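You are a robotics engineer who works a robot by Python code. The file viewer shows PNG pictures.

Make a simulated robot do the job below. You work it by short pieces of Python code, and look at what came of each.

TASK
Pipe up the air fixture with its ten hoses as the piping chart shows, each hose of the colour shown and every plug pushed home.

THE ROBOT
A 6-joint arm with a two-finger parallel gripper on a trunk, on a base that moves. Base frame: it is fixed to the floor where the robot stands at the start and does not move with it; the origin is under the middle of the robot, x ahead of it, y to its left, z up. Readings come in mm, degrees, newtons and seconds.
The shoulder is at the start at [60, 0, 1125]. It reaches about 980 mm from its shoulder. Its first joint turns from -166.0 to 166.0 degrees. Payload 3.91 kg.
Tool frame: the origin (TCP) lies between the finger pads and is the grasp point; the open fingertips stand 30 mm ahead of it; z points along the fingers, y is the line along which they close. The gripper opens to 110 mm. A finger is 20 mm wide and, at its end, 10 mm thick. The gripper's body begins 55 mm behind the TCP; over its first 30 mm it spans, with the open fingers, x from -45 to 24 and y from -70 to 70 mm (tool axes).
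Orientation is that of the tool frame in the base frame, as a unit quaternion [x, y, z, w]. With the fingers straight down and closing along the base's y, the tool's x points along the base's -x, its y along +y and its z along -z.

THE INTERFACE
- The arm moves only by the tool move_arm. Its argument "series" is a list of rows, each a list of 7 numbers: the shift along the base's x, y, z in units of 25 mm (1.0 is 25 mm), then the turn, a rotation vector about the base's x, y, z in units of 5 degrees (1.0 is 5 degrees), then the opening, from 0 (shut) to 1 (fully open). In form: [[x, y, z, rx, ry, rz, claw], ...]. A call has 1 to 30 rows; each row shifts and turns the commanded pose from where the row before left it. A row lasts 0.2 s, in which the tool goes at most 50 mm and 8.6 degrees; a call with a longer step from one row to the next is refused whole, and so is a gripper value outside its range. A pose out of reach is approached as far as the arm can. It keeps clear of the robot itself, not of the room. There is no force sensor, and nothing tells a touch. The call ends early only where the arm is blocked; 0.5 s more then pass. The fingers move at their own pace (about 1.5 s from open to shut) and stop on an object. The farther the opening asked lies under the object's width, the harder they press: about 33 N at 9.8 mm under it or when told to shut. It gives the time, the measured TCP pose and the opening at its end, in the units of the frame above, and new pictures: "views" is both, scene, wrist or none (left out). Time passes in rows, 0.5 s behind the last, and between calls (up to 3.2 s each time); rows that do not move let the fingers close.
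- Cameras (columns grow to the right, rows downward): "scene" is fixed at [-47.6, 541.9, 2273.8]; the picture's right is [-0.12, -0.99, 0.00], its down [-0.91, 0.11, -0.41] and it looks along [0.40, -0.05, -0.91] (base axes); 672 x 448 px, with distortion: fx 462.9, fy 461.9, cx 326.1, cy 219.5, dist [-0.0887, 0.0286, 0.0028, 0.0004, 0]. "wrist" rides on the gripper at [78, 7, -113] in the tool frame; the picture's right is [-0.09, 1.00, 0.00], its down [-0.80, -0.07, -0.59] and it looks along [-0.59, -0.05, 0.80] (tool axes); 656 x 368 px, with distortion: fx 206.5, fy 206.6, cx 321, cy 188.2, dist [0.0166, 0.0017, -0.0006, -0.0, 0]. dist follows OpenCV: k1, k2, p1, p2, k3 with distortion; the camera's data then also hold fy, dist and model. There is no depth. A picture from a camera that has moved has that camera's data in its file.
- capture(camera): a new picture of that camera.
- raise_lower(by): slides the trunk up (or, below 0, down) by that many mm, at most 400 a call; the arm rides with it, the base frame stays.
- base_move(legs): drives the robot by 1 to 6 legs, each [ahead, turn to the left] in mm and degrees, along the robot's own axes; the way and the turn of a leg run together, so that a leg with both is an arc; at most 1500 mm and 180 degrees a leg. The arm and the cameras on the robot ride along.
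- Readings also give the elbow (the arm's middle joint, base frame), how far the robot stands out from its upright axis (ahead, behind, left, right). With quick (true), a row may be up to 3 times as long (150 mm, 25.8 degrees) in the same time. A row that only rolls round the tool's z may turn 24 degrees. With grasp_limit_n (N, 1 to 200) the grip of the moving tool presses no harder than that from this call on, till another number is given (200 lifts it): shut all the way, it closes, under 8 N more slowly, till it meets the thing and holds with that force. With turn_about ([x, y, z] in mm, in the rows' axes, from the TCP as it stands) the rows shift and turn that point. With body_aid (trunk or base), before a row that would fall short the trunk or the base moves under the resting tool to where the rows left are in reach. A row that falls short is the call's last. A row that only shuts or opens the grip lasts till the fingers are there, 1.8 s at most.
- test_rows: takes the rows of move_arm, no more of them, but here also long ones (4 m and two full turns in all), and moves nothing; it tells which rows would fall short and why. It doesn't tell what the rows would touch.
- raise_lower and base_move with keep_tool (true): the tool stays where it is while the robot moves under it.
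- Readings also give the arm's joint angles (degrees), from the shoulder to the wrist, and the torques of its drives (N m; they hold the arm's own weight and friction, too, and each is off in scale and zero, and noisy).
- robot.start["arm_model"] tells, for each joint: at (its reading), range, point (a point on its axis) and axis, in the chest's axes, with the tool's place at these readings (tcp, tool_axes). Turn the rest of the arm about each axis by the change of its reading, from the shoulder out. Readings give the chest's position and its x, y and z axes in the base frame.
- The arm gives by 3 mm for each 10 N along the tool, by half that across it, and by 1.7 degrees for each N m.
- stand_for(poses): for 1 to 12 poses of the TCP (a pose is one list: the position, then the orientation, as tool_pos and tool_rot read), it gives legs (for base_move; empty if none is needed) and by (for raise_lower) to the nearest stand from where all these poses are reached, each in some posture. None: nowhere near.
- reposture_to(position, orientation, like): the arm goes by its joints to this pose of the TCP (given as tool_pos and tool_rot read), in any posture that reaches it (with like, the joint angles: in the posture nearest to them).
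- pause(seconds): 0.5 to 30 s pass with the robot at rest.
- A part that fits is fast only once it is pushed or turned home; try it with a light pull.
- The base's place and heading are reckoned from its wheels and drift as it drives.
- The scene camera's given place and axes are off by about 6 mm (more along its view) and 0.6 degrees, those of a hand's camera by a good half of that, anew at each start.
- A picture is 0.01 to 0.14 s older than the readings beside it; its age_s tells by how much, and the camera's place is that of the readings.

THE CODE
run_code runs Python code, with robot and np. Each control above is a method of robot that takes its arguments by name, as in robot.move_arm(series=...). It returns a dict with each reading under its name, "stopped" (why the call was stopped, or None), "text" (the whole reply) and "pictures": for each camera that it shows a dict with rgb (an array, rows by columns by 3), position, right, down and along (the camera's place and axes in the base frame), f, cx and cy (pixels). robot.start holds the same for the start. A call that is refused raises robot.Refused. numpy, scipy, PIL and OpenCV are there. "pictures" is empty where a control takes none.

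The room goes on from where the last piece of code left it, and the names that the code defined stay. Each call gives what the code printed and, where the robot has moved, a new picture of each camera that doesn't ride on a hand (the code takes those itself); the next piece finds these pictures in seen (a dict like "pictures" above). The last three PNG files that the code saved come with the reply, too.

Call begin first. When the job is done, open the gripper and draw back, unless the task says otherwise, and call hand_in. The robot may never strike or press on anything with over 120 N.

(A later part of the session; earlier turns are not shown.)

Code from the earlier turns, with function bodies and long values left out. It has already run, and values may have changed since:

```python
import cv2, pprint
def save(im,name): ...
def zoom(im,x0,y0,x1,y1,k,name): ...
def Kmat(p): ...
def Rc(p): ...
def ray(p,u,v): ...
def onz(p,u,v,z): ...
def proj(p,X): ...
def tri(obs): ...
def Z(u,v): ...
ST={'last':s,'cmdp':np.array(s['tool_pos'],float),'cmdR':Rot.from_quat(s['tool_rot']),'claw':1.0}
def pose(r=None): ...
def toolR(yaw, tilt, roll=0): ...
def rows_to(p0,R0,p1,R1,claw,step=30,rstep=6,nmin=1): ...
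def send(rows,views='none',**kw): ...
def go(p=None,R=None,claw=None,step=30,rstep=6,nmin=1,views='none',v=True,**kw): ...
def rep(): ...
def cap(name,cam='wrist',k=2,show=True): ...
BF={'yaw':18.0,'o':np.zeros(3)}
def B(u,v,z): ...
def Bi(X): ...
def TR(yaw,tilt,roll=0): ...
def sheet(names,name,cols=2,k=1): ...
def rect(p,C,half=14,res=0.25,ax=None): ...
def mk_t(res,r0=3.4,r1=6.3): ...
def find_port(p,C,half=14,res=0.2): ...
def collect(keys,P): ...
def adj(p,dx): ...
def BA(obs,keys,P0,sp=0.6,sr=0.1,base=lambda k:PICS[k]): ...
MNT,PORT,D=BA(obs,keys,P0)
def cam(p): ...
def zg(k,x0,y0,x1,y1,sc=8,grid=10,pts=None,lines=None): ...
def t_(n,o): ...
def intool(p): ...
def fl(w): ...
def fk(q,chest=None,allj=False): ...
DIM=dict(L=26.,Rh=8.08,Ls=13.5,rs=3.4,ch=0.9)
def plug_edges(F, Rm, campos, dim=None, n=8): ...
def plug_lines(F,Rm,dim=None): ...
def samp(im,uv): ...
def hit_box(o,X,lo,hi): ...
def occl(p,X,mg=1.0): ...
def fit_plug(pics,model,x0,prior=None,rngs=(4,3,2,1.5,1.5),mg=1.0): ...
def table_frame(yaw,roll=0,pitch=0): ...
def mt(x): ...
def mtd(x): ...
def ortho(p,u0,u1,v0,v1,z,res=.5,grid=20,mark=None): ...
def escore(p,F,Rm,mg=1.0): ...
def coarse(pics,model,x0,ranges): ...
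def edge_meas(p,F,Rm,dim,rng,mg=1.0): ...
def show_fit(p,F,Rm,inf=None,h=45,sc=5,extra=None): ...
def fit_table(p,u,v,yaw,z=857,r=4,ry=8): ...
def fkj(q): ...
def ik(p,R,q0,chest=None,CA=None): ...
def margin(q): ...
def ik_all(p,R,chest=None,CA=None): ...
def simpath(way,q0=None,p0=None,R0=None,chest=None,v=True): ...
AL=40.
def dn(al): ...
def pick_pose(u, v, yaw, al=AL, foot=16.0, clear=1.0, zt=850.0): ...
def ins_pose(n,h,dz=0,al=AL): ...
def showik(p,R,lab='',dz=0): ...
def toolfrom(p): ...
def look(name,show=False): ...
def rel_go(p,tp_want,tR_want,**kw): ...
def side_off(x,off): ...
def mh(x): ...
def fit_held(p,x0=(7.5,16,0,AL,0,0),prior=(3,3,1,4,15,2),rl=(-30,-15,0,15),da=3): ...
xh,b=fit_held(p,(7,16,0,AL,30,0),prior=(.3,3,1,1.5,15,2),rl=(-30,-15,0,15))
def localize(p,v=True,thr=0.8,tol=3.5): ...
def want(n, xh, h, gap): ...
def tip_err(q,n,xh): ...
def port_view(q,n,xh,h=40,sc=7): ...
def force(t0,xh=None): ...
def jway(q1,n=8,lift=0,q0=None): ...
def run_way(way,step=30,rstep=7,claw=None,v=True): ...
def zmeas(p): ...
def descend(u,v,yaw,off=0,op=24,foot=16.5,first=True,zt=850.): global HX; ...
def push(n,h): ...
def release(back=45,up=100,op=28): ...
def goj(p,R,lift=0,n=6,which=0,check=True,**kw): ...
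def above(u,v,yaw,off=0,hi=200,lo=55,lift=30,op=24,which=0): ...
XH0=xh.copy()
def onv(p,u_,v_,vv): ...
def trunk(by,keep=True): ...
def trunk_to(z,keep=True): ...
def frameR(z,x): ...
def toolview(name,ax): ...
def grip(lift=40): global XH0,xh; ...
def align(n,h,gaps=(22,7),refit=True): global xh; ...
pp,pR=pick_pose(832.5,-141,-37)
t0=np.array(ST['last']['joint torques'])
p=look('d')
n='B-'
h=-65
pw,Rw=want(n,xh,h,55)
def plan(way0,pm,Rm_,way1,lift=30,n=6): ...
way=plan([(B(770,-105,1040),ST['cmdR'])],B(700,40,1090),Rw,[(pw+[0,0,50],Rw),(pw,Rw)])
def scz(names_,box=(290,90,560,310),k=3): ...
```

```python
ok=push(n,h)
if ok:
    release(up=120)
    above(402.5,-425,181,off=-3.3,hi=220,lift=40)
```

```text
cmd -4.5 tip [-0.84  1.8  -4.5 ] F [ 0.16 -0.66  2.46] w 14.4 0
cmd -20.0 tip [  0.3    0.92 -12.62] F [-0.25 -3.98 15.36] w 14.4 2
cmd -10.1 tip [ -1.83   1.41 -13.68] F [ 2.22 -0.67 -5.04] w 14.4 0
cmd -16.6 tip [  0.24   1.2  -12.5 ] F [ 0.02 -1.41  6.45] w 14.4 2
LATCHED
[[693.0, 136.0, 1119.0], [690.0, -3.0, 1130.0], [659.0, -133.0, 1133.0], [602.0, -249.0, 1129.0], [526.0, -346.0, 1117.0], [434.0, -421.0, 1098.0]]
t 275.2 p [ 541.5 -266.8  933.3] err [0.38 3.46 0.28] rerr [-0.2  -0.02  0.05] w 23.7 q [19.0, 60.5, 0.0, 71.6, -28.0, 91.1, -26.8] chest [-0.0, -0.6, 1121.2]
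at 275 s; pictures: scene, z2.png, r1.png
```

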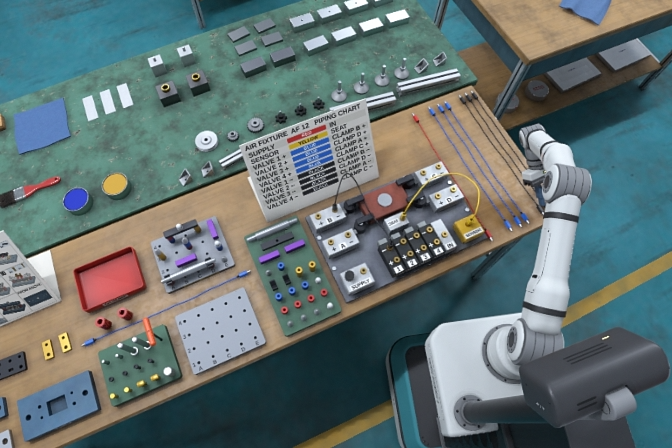

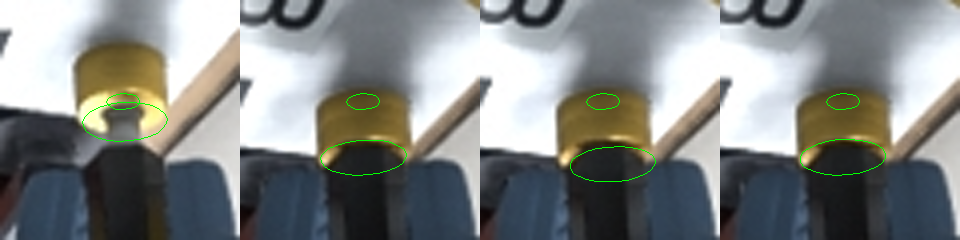

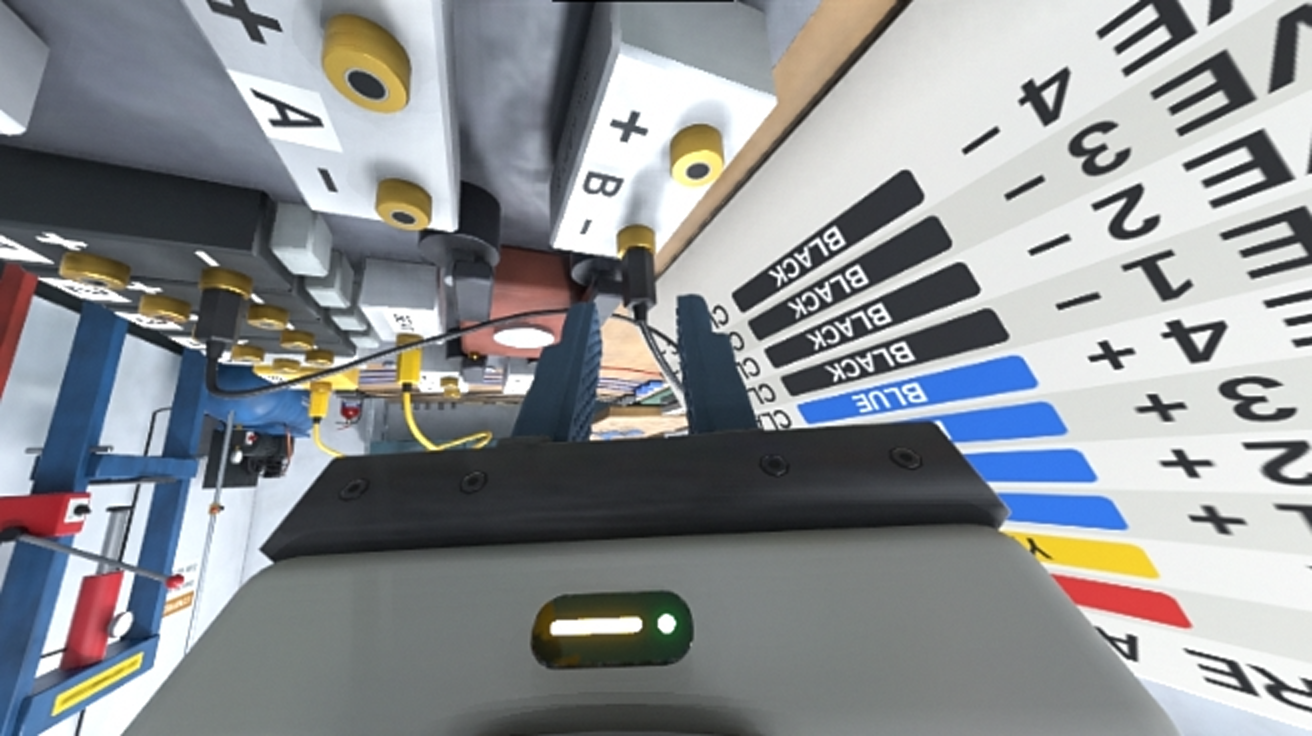

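```python
def descend(u,v,yaw,off=0,op=24,foot=17,first=True,zt=850.,r=4,ry=8):
    ims=[];p=look('d0');x=[u,v,zt+7,yaw]
    if first:
        x,inf=fit_table(p,u,v,yaw,z=zt+7,r=r,ry=ry);print('fit',x,inf['n'],inf['inl']);ims.append(show_fit(p,*mt(x)[:2],inf,45,4))
        if inf['inl']<40: save(np.hstack(ims),'z.png');raise RuntimeError('poor fit')
    for hgt,st in((16,10),(2.5,5)):
        pp,pR=pick_pose(*side_off(x,off),x[3],foot=foot,clear=0,zt=zt);rel_go(p,pp+[0,0,hgt],pR,step=st,claw=op/110,v=False)
        p=look('d');xo=x;x,inf=fit_table(p,x[0],x[1],x[3],z=zt+7,r=3,ry=4);print('fit',x,inf['n'],inf['inl']);ims.append(show_fit(p,*mt(x)[:2],inf,45,4))
        if inf['inl']<25: save(np.hstack(ims),'z.png');raise RuntimeError('poor fit')
    pp,pR=pick_pose(*side_off(x,off),x[3],foot=foot,clear=0,zt=zt);dl=pp-toolfrom(p)[0];dl[2]=pp[2]-zmeas(p);print('left to go',Bi(dl)-Bi([0,0,0]))
    t0=np.array(ST['last']['joint torques'])
    go(ST['cmdp']+dl+[0,0,-1.3],step=2,v=False)
    for i in range(3):
        p=look('d');f=force(t0);ov=zmeas(p)-pp[2];print('touch F',f,'over bench %.1f'%ov)
        if f[2]>3 or i==2: break
        go(ST['cmdp']+[0,0,-1],v=False)
    ST['n0']=7.
    ims.append(show_fit(p,*mt(x)[:2],None,45,4));save(np.hstack(ims),'z.png')
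    if ov>1.6 or f[2]<2: raise RuntimeError('not on the bench?')
    return x,f
x,f=descend(402.5,-425,181,off=-3.8)
grip()
def hoist(v):
    vv=max(v,-430)
    way=[(B(460,v,1020),TR(0,-50)),(B(550,v,1180),TR(0,-10)),(B(600,v,1280),TR(0,25)),(B(600,v,1375),TR(0,30))]
    ok,q=simpath(way,v=False);print(ok,q.round())
    if not ok: simpath(way);raise RuntimeError('path')
    run_way(way[:2],step=15,rstep=4,v=False);run_way(way[2:],step=10,rstep=4)
hoist(-424)
```

```text
fit [ 404.57 -424.46  857.    179.5 ] 75 64
fit [ 402.31 -424.73  857.    180.51] 70 63
fit [ 403.44 -422.83  857.    178.96] 53 44
left to go [-0.18 -0.18 -2.22]
touch F [1.88 1.91 5.33] over bench 0.6
width 14.4
held [ 7.03 16.6   0.29 40.41 29.2  -1.21] 54 49 sd [0.3  0.17 0.11 0.61 1.11 0.44] tip [14.34  0.58 48.03]
True [ 25.  32.   0.  46.  20.  79. -42.]
t 290.1 p [ 699.7 -219.5 1373.9] err [-0.38  3.35 -1.1 ] rerr [-0.27 -0.2  -0.04] w 14.4 q [24.7, 31.4, 0.0, 47.2, 19.8, 78.8, -42.3] chest [0.1, -0.6, 1121.2]
at 290 s; pictures: scene, z.png, z2.png
```

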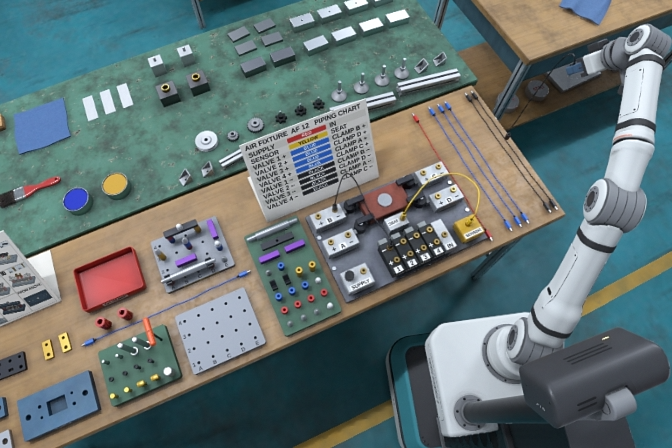

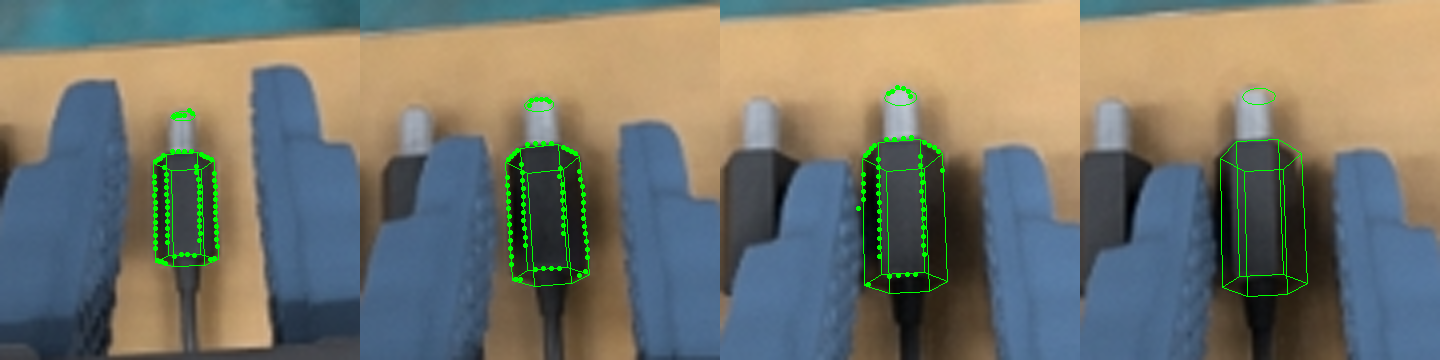

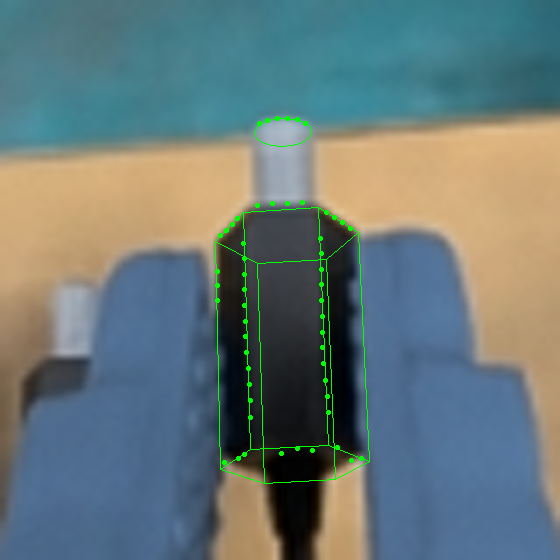

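```python
def lay(n,h,land=(815,-125),yaw=-20,tz=875,over=0,pre=None):
    pn=Bi(PORT[n]);L=np.array(land,float);dv=(pn[:2]-L)/np.linalg.norm(pn[:2]-L)
    way=(pre or [(B(750,-230,1365),TR(-10,30))])+[(B(*L,1338),TR(yaw,30))]
    way2=[(B(*L,1315),TR(yaw,30)),(B(*(L+dv*50),1270),TR(yaw,32)),(B(*(L+dv*150),1185),TR(yaw,35))]
    ok,q=simpath(way+way2,v=False)
    if not ok: simpath(way+way2);raise RuntimeError('path')
    run_way(way,step=12,rstep=4,v=False);robot.pause(seconds=2);run_way(way2,step=10,rstep=4,v=False)
    p=look('l1');cap('sc1','scene',show=False);trunk_to(tz)
    pw,Rw=want(n,xh,h,55);m=(L+dv*150+pn[:2])/2
    way=[(B(*m,1125),TR(h,40)),(pw+[0,0,45]+(B(*(dv*over),0)-BF['o']),Rw),(pw,Rw)]
    ok,q=simpath(way,v=False)
    if not ok: simpath(way);raise RuntimeError('path')
    run_way(way,step=12,rstep=4);look('l2',True);cap('sc2','scene',show=False);scz(['sc1','sc2'])
n='3-';h=-10
lay(n,h,over=30)
e=align(n,h)
```

```text
t 312.5 p [ 665.3  154.5 1183.5] err [-1.16  4.22 -1.5 ] rerr [-0.4   0.31 -0.12] w 14.4 q [-18.2, 17.7, 0.0, 61.5, -12.9, 68.5, 21.7] chest [0.9, 0.7, 875.5]
t 318.7 p [ 442.7  183.  1012.3] err [ 0.45  3.6  -1.33] rerr [-0.2   0.01 -0.44] w 14.4 q [-33.8, -13.4, 0.0, 125.7, -31.4, 34.8, 47.1] chest [0.6, 0.6, 875.7]
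width 14.4
held [ 6.9  16.82 -0.45 35.97 30.28  0.69] 43 41 sd [0.35 0.22 0.21 0.75 1.81 0.63] tip [13.54 -0.62 48.94]
tip change [-0.8  -1.2   0.91]
Traceback (most recent call last):
  File "code47", line 17, in <module>
    e=align(n,h)
  File "code42", line 14, in align
    if np.linalg.norm(ch)>1.6: save(np.hstack(ims),'z1.png');raise RuntimeError('plug moved in grip?')
                                                             ^^^^^^^^^^^^^^^^^^^^^^^^^^^^^^^^^^^^^^^^^
RuntimeError: plug moved in grip?
at 319 s; pictures: scene, l2.png, z.png, z1.png
```

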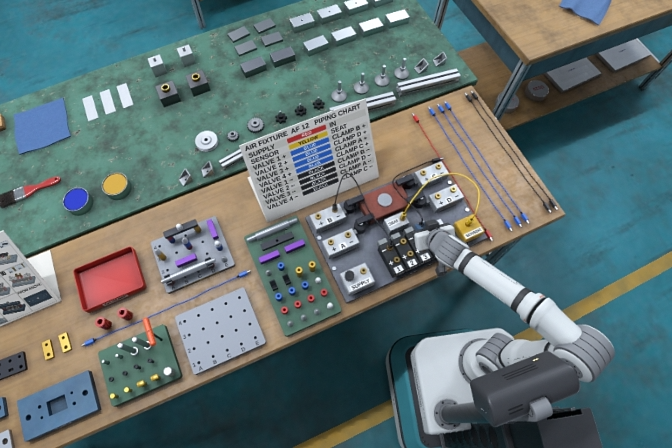

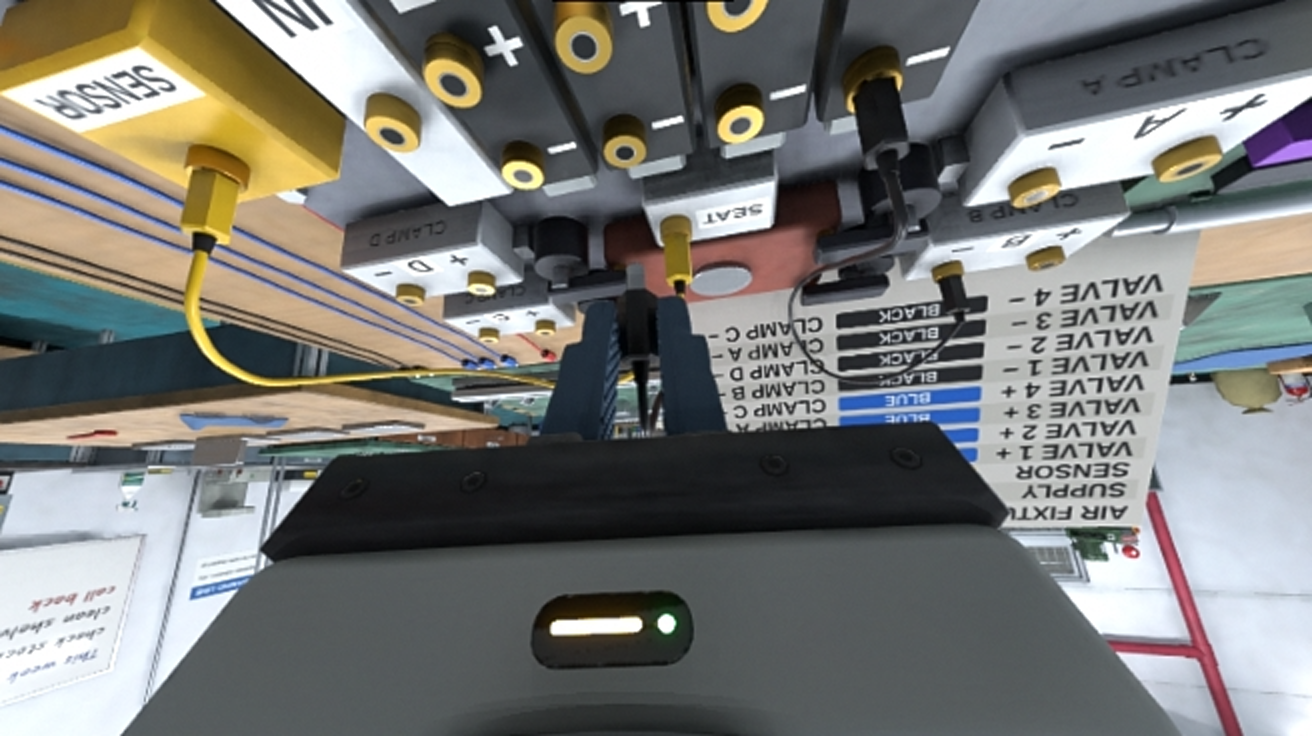

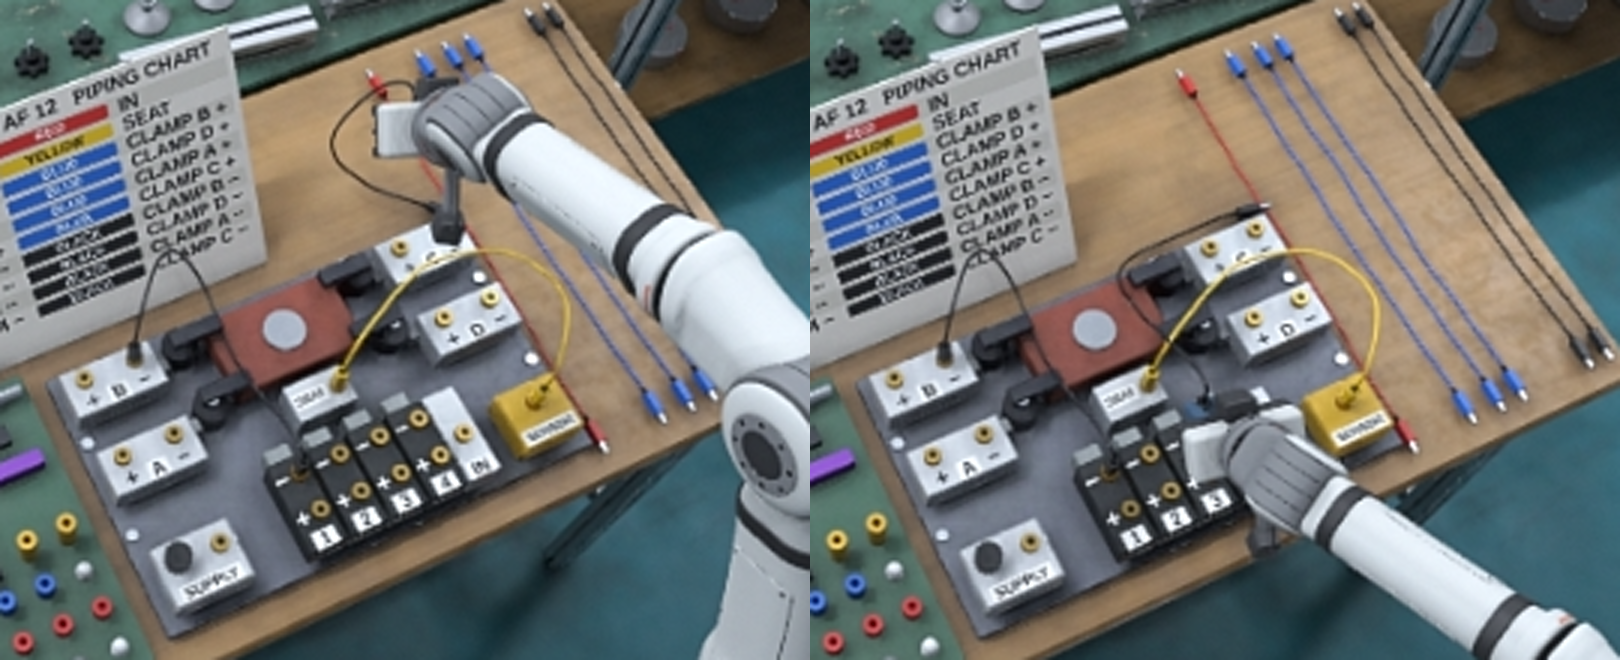

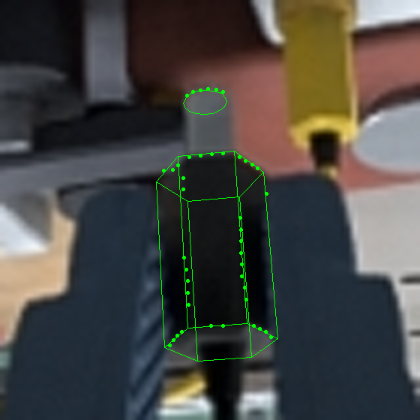

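```python
run_way([(B(560,-20,1130),TR(-10,40)),(B(660,-100,1200),TR(-15,35))],step=12,rstep=4,v=False)
trunk_to(1180)
way=[(B(690,-150,1290),TR(-15,32)),(B(700,-155,1375),TR(-15,30)),(B(780,-140,1375),TR(-20,30)),(B(835,-125,1360),TR(-20,30))]
print(simpath(way));run_way(way,step=10,rstep=4);robot.pause(seconds=3);cap('sc1','scene',show=False);robot.pause(seconds=.6);cap('sc2','scene',show=False)
save(np.hstack([zg('sc1',370,40,500,200,5,10),zg('sc2',370,40,500,200,5,10)]),'z.png');look('l1',True)
```

```text
t 329.3 p [ 658.9  109.  1198.1] err [-0.46  4.87 -1.9 ] rerr [-0.29  0.08 -0.16] w 14.4 q [-12.3, 19.0, 0.0, 105.3, -15.6, 22.0, 22.5] chest [1.3, 0.4, 1178.3]
  q [-6 20  0 88 -3 40  6] margin 44 err 0.0 jump 6 min|q6| 25
  q [-6 22  0 72 -2 57  4] margin 58 err 0.0 jump 4 min|q6| 44
  q [-10  36   0  48  -7  66  13] margin 46 err 0.0 jump 7 min|q6| 58
  q [-12  54   0  18  -7  79  13] margin 16 err 0.0 jump 20 min|q6| 70
(np.True_, array([-11.56,  53.7 ,   0.  ,  17.87,  -7.06,  79.23,  13.49]))
t 337.3 p [ 832.2  138.1 1359.8] err [-1.53  4.92 -0.2 ] rerr [-0.4   0.1  -0.07] w 14.4 q [-12.1, 55.9, 0.0, 13.3, -7.6, 81.9, 13.6] chest [1.6, 0.5, 1178.3]
at 342 s; pictures: scene, z.png, l1.png
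```

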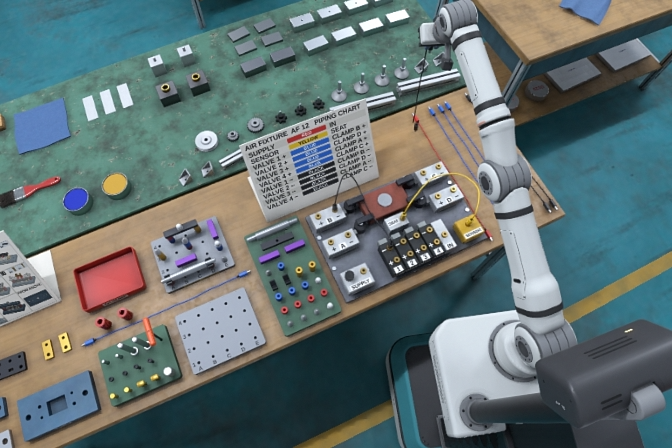

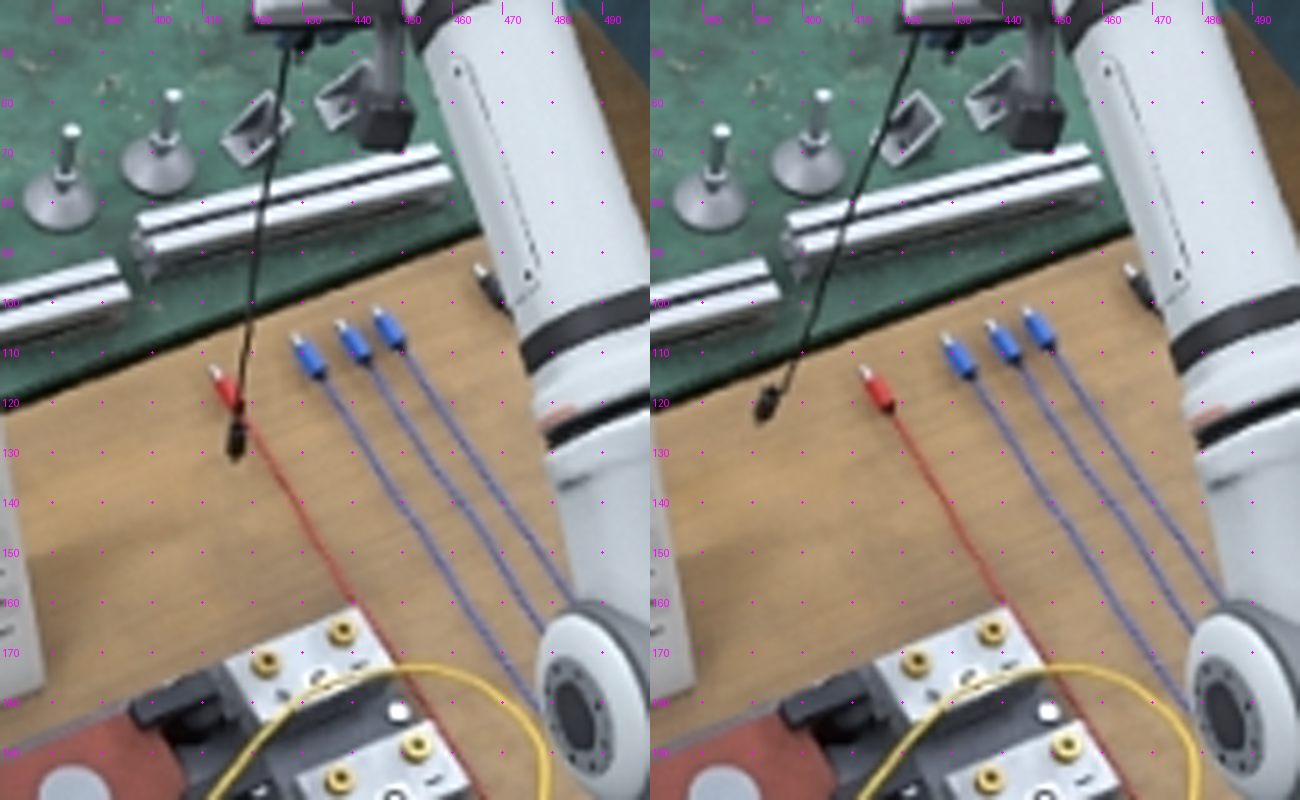

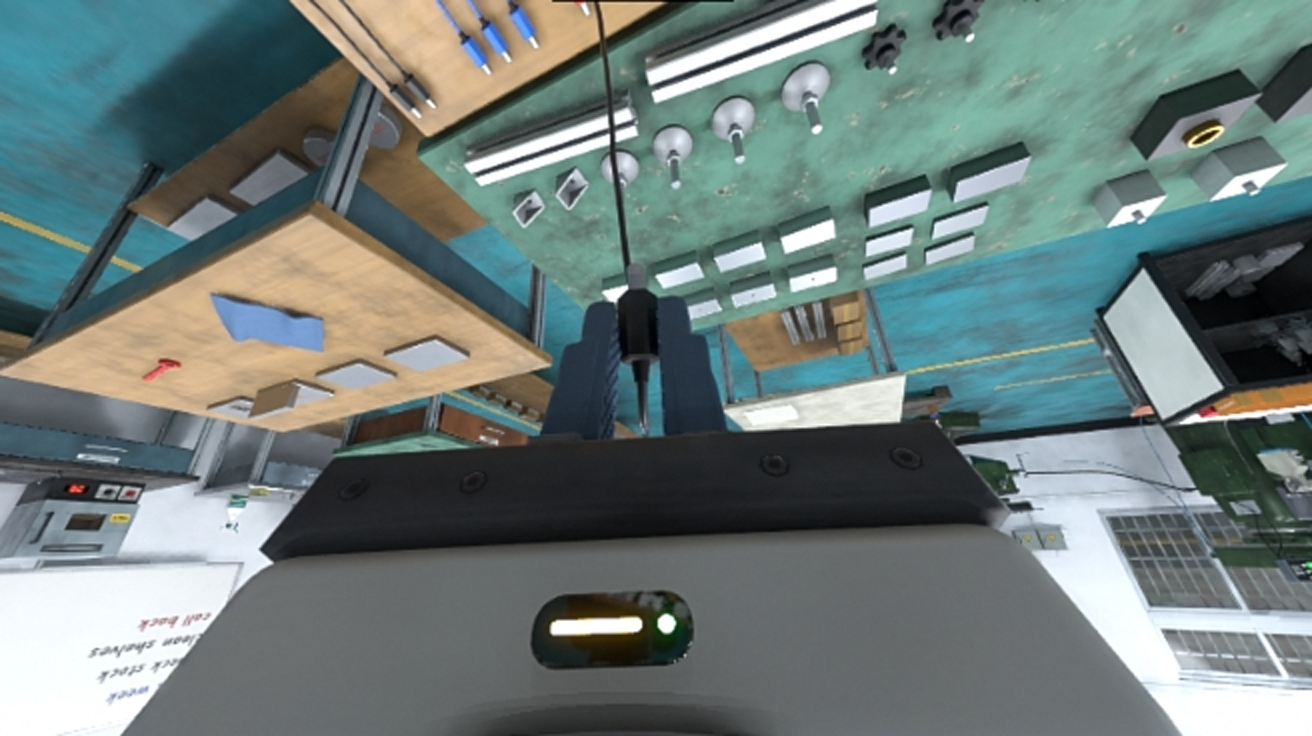

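```python
def swing(n=4,box=(370,90,450,150)):
    ims=[]
    for i in range(n):
        cap('sw','scene',show=False);ims.append(zg('sw',*box,4,10));robot.pause(seconds=.5)
    return np.hstack(ims)
robot.pause(seconds=20);a=swing();robot.pause(seconds=20);b=swing();save(np.vstack([a,b]),'z.png')
```

```text
at 389 s; pictures: scene, z.png
```

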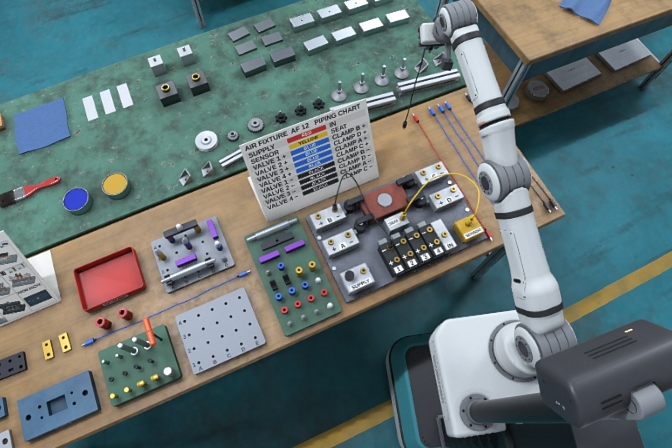

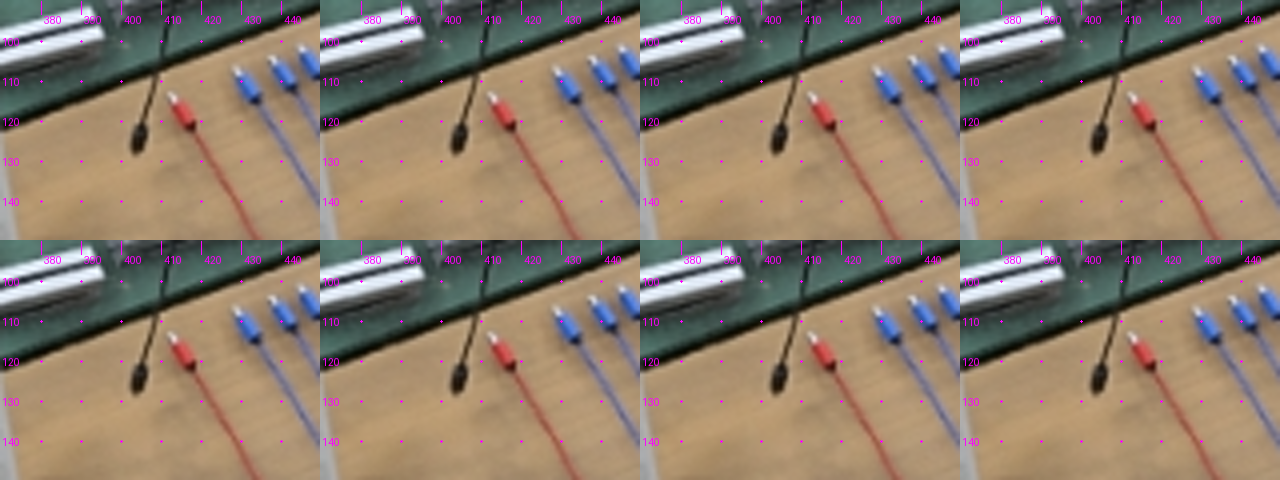

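```python
for z in(890,915,940): print(Bi(onz(seen['scene'],404.5,124.5,z)))
def laydown(n,h,L,yaw=-20,tz=875,end=230):
    pn=Bi(PORT[n]);L=np.array(L,float);dv=(pn[:2]-L)/np.linalg.norm(pn[:2]-L)
    prof=[(0,1326,30),(25,1308,30),(60,1292,30),(115,1265,32),(175,1228,35),(end,1185,38)]
    way=[(B(*(L+dv*a),z),TR(yaw,t)) for a,z,t in prof]
    ok,q=simpath(way,v=False)
    if not ok: simpath(way);raise RuntimeError('path')
    run_way(way[:3],step=4,rstep=4,v=False);cap('sc1','scene',show=False);run_way(way[3:],step=8,rstep=4,v=False)
    cap('sc2','scene',show=False);scz(['sc1','sc2']);look('l1',True)
def toport(n,h,tz=875):
    trunk_to(tz);pw,Rw=want(n,xh,h,55);m=(Bi(ST['cmdp'])[:2]+Bi(pw)[:2])/2
    way=[(B(*m,1125),TR(h,40)),(pw+[0,0,40],Rw),(pw,Rw)]
    ok,q=simpath(way,v=False)
    if not ok: simpath(way);raise RuntimeError('path')
    run_way(way,step=10,rstep=4);look('l2',True)
laydown(n,h,(835,-125))
```

```text
[ 909.06 -138.35  890.  ]
[ 894.77 -126.26  915.  ]
[ 880.49 -114.17  940.  ]
at 401 s; pictures: scene, z.png, l1.png
```

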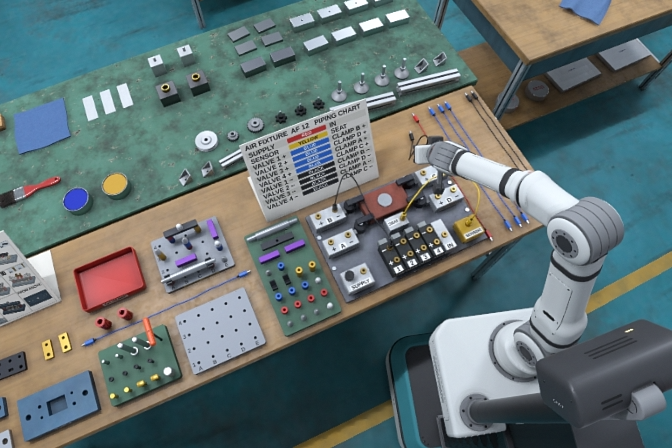

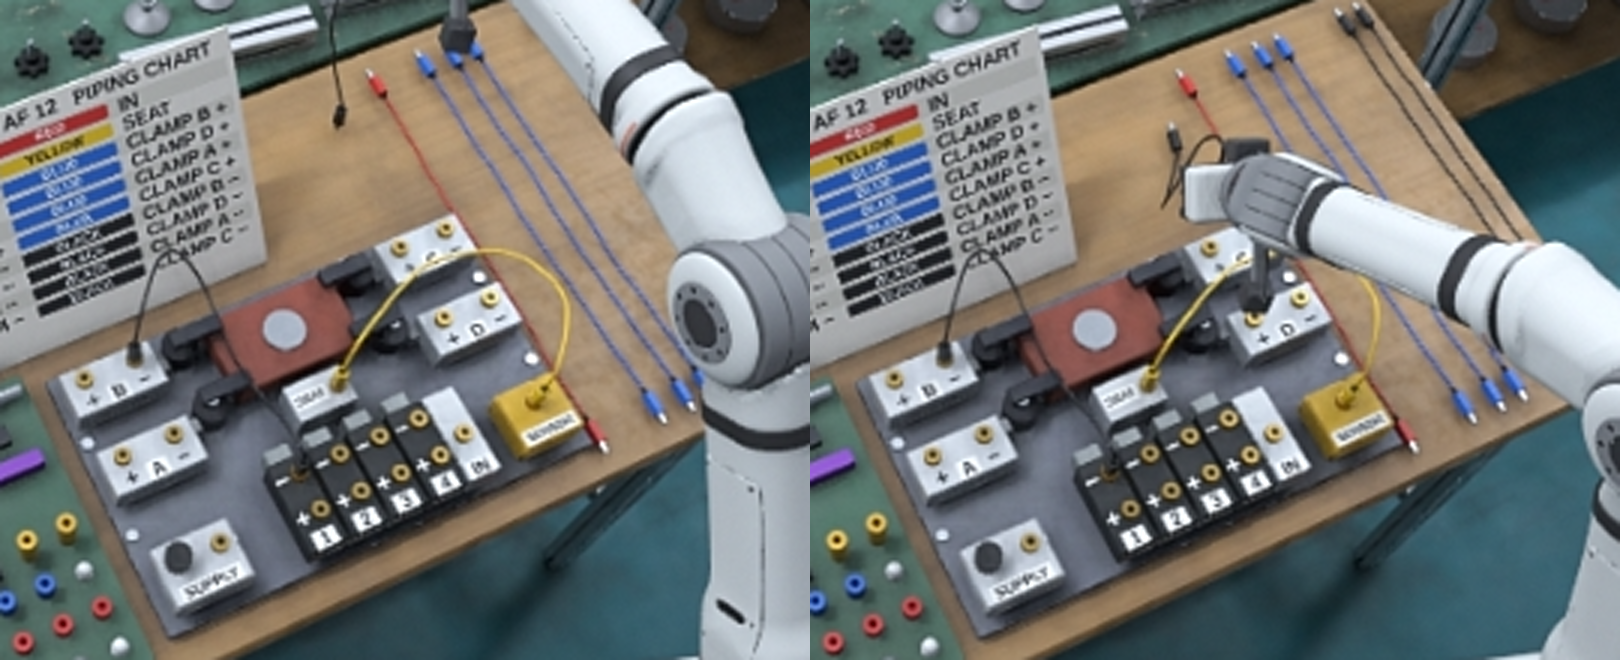

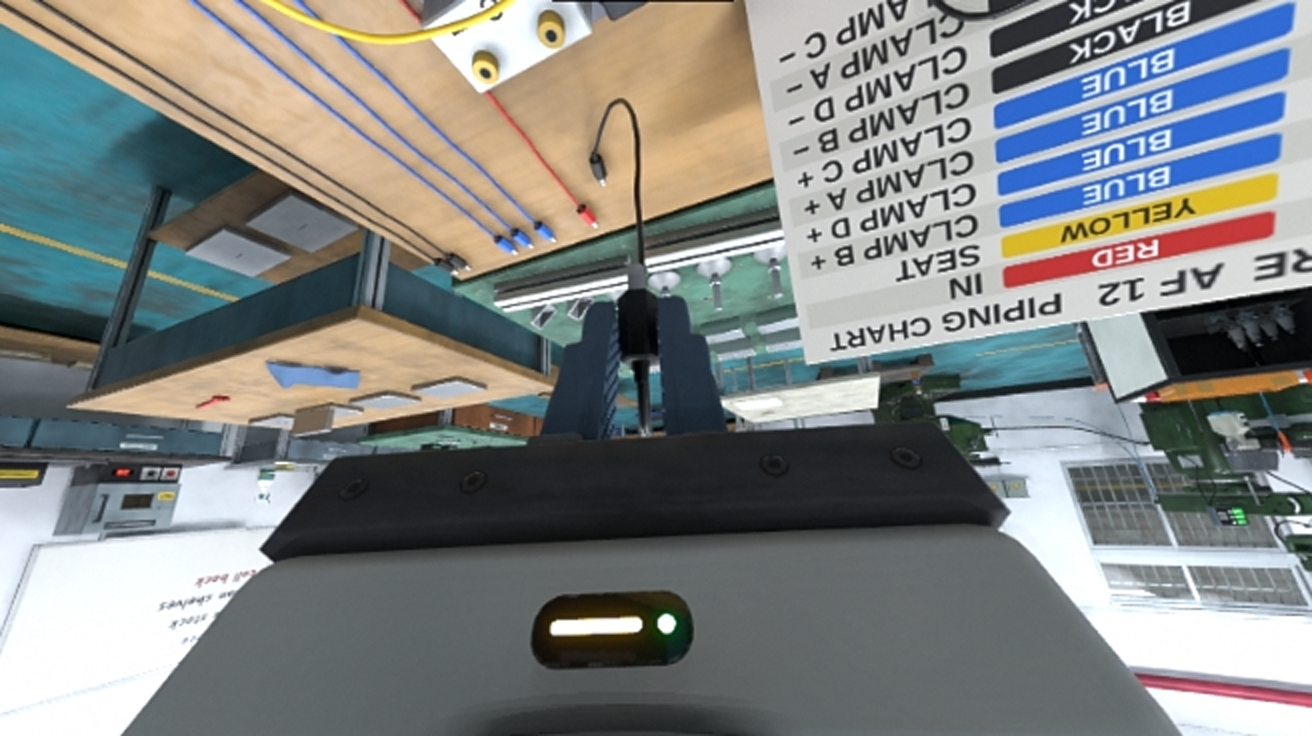

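```python
def align(n,h,gaps=(22,7),refit=True):
    global xh
    ims=[];p=look('al');print('width',ST['last']['width'])
    def rf(p):
        global xh
        x0=XH0.copy();x0[0]=ST['n0'];x0[2]=0;x0[5]=0;xh,b=fit_held(p,x0,prior=(.25,1.5,.8,.5,2,1.),rl=(0,),da=1);ims.append(cv2.resize(b,(420,420)))
        ch=(mh(xh)[0]+mh(xh)[1][:,2]*DIM['Ls'])-(mh(XH0)[0]+mh(XH0)[1][:,2]*DIM['Ls']);print('tip change',ch)
        if np.linalg.norm(ch)>2.2: save(np.hstack(ims),'z1.png');raise RuntimeError('plug moved in grip?')
    if refit: rf(p)
    q=localize(p,False)
    for g in gaps:
        rel_go(q,*want(n,xh,h,g),step=8,v=False);q=localize(look('al'),False);e=tip_err(q,n,xh);print('gap',g,'tip',e,q['nloc']);ims.append(port_view(q,n,xh,35,6))
    for it in range(2):
        if np.hypot(*e[:2])<.6: break
        rel_go(q,*want(n,xh,h,gaps[-1]-1-it),step=8,v=False);q=localize(look('al'),False);e=tip_err(q,n,xh);print('again tip',e,q['nloc'])
    save(np.hstack(ims),'z1.png');ST['q']=q;return e
toport(n,h);e=align(n,h)
```

```text
t 405.9 p [ 603.8  169.9 1185.5] err [-1.91  6.65  0.5 ] rerr [-0.11  0.41 -0.06] w 14.4 q [-22.7, 7.7, 0.0, 75.9, -17.2, 62.6, 28.5] chest [0.4, -0.0, 877.7]
t 411.7 p [ 445.2  187.8 1014.6] err [ 0.6   7.66 -0.72] rerr [-0.01  0.13 -0.13] w 14.4 q [-32.8, -11.7, 0.0, 122.5, -23.5, 38.4, 40.1] chest [0.3, -0.0, 877.7]
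width 14.4
held [ 6.99 17.03  0.15 40.51 27.58  0.65] 45 35 sd [0.24 0.15 0.13 0.43 2.   0.51] tip [14.6  -0.01 48.36]
tip change [ 0.26 -0.58  0.34]
gap 22 tip [-0.03 -0.48 21.7 ] ['IN', '1+', '2+', '3+', '3-', '4+', 'A+', 'A-', 'D+', 'D-']
gap 7 tip [ 0.37 -0.05  6.86] ['IN', '1+', '2+', '2-', '3+', '3-', '4+', '4-', 'A+', 'A-']
at 414 s; pictures: scene, l2.png, z1.png
```

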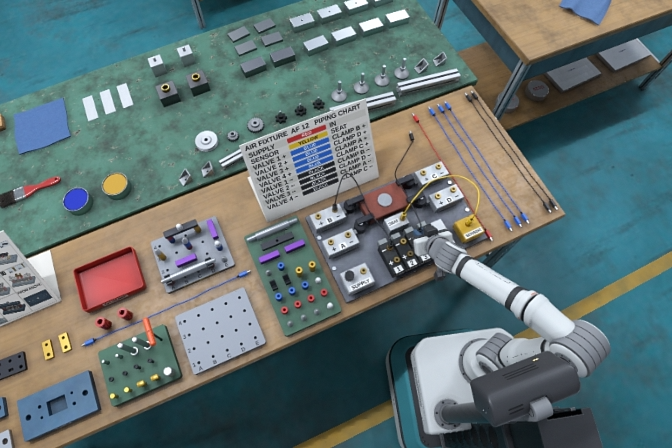

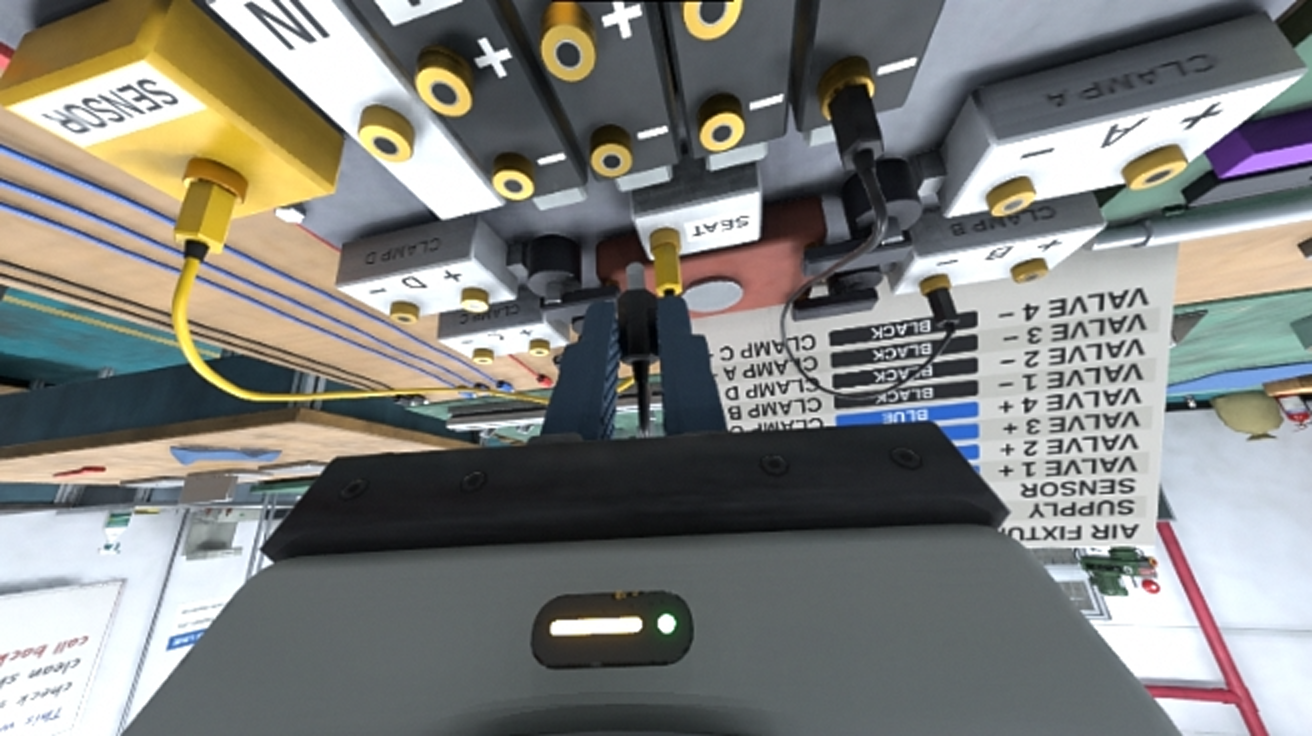

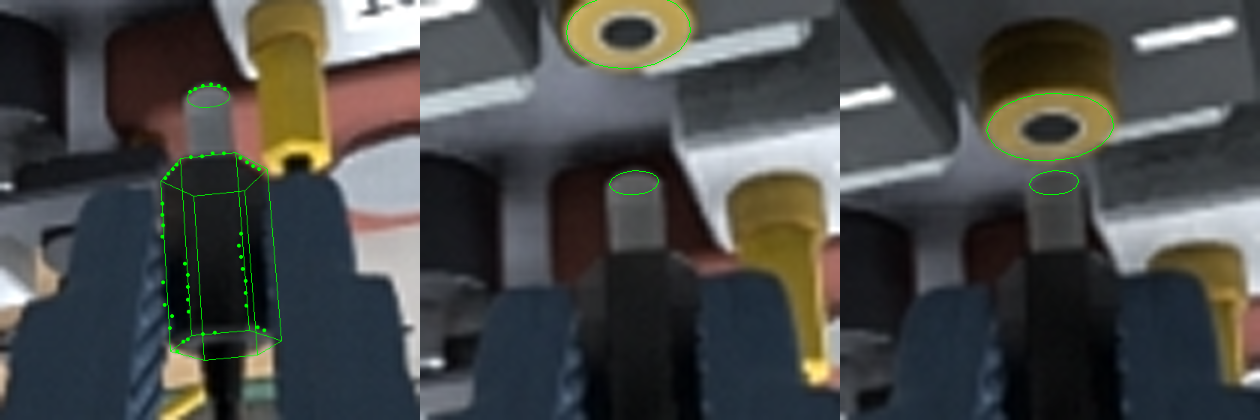

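```python
def sync(): ST['cmdp'],ST['cmdR']=pose()
def trunk(by,keep=True):
    r=robot.raise_lower(by=by,keep_tool=keep) if keep else robot.raise_lower(by=by);ST['last']=r
    if r['stopped']: print('STOPPED',r['text'])
    sync();rep()
def overplug(u,v,yaw,hi=230,lo=95):
    pp,pR=pick_pose(u,v,yaw);showik(pp,pR)
    goj(pp+[0,0,hi],pR,claw=24/110,v=False);go(pp+[0,0,lo]+(B(15*np.cos(np.radians(yaw)),15*np.sin(np.radians(yaw)),0)-BF['o'])*0,pR,step=15)
    p=look('k4');save(ortho(p,round(u-70),round(u+60),round(v-90),round(v+90),857,.25),'z.png')
ok=push(n,h)
if ok:
    release();print(Bi(onz(cap('sc1','scene',show=False),411,136,857)))
    trunk_to(1125,False);overplug(872,-152,-10)
```

```text
cmd -4.5 tip [ 0.24  0.1  -2.86] F [-0.48 -0.3   2.12] w 14.4 8
cmd -20.0 tip [ -0.16   0.26 -13.27] F [-2.68 -0.08 14.59] w 14.4 6
cmd -10.8 tip [ -0.04   0.21 -13.41] F [-2.52  1.51 -5.13] w 14.4 6
cmd -17.3 tip [ -0.12   0.2  -13.32] F [-1.33 -1.13  6.53] w 14.4 5
LATCHED
[ 872.84 -151.56  857.  ]
t 427.5 p [ 411.4  174.  1324.6] err [0. 0. 0.] rerr [0. 0. 0.] w 28.1 q [-35.2, -20.3, 0.0, 120.1, -24.5, 45.3, 39.4] chest [0.0, -0.3, 1117.9]
 [([-8, 62, 78, -176, 10, -3], -12), ([-8, 62, 78, 4, -10, 177], -4)]
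  q [-31 -10   0 113 -21  40   4] margin 28 err 0.0 jump 5 min|q6| 40
  q [-26   1   0 106 -18  34 -32] margin 35 err 0.0 jump 5 min|q6| 34
  q [-22  11   0  99 -14  28 -68] margin 42 err 0.0 jump 5 min|q6| 28
  q [ -17   21    0   92  -11   22 -104] margin 49 err 0.0 jump 5 min|q6| 22
  q [ -13   32    0   84   -7   16 -140] margin 32 err 0.0 jump 5 min|q6| 16
  q [  -8   42    0   77   -4   11 -176] margin -4 err 0.0 jump 6 min|q6| 11
Traceback (most recent call last):
  File "code52", line 14, in <module>
    trunk_to(1125,False);overplug(872,-152,-10)
                         ~~~~~~~~^^^^^^^^^^^^^^
  File "code52", line 9, in overplug
    goj(pp+[0,0,hi],pR,claw=24/110,v=False);go(pp+[0,0,lo]+(B(15*np.cos(np.radians(yaw)),15*np.sin(np.radians(yaw)),0)-BF['o'])*0,pR,step=15)
    ~~~^^^^^^^^^^^^^^^^^^^^^^^^^^^^^^^^^^^^
  File "code30", line 5, in goj
    if not ok: simpath(way);raise RuntimeError('path not ok')
                            ^^^^^^^^^^^^^^^^^^^^^^^^^^^^^^^^^
RuntimeError: path not ok
at 427 s; pictures: scene, z2.png, r1.png
```

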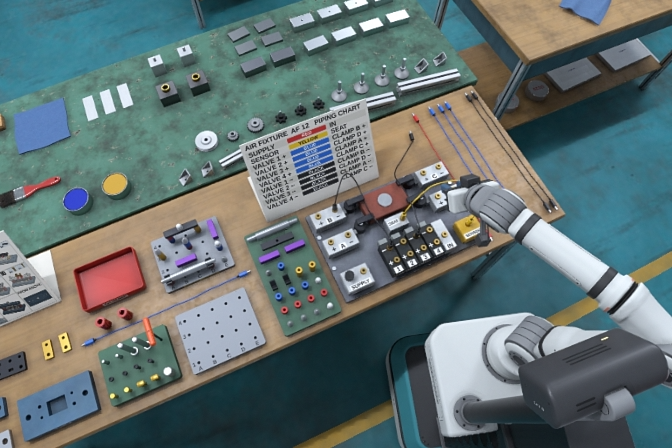

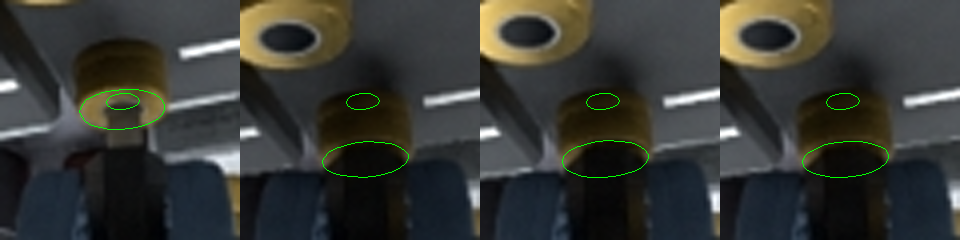

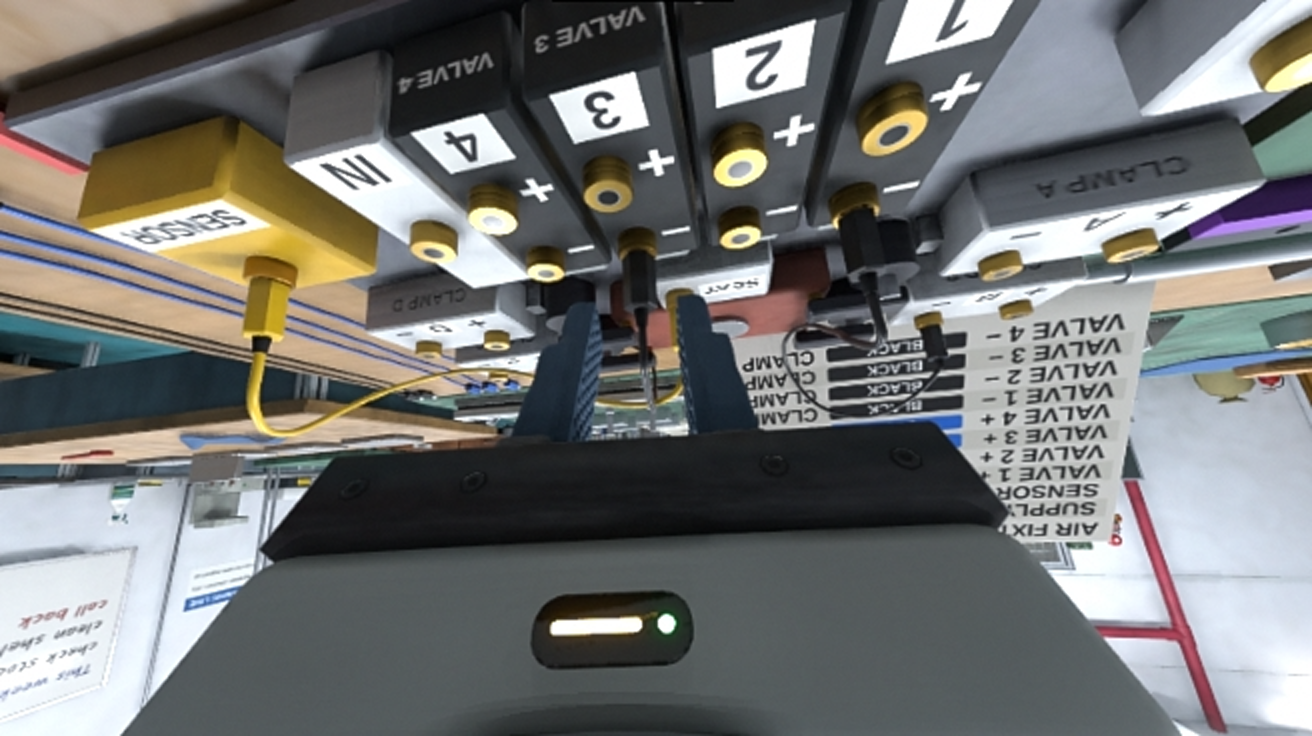

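```python
overplug(880,-155,-28)
for yw in(-25,-20,-15,-5,0,5): showik(*pick_pose(880,-155,yw),'yaw %d'%yw)
```

```text
[([-13, 65, 72, -103, 19, -60], 53), ([-13, 65, 72, 77, -19, 120], 52)]
[[524.0, 30.0, 1325.0], [603.0, 11.0, 1309.0], [679.0, -16.0, 1279.0], [748.0, -51.0, 1235.0], [806.0, -93.0, 1178.0], [852.0, -140.0, 1108.0]]
t 436.2 p [854.7 125.6 973.7] err [0.19 1.68 0.68] rerr [-0.08  0.12 -0.26] w 23.4 q [-13.6, 55.4, 0.0, 74.5, -81.9, 18.7, -82.3] chest [0.3, -0.3, 1117.9]
yaw -25 [([-13, 64, 73, -111, 16, -55], 53), ([-13, 64, 73, 69, -16, 125], 47)]
yaw -20 [([-11, 64, 75, -126, 13, -45], 38), ([-11, 64, 75, 54, -13, 135], 36)]
yaw -15 [([-10, 63, 76, -147, 10, -28], 16), ([-10, 63, 76, 33, -10, 152], 19)]
yaw -5 [([-7, 63, 76, 154, 10, 22], 10), ([-7, 63, 76, -26, -10, -158], 14)]
yaw 0 [([-5, 64, 75, 130, 12, 41], 33), ([-5, 64, 75, -50, -12, -139], 33)]
yaw 5 [([-4, 64, 74, 114, 15, 53], 50), ([-4, 64, 74, -66, -15, -127], 45)]
at 436 s; pictures: scene, z.png
```

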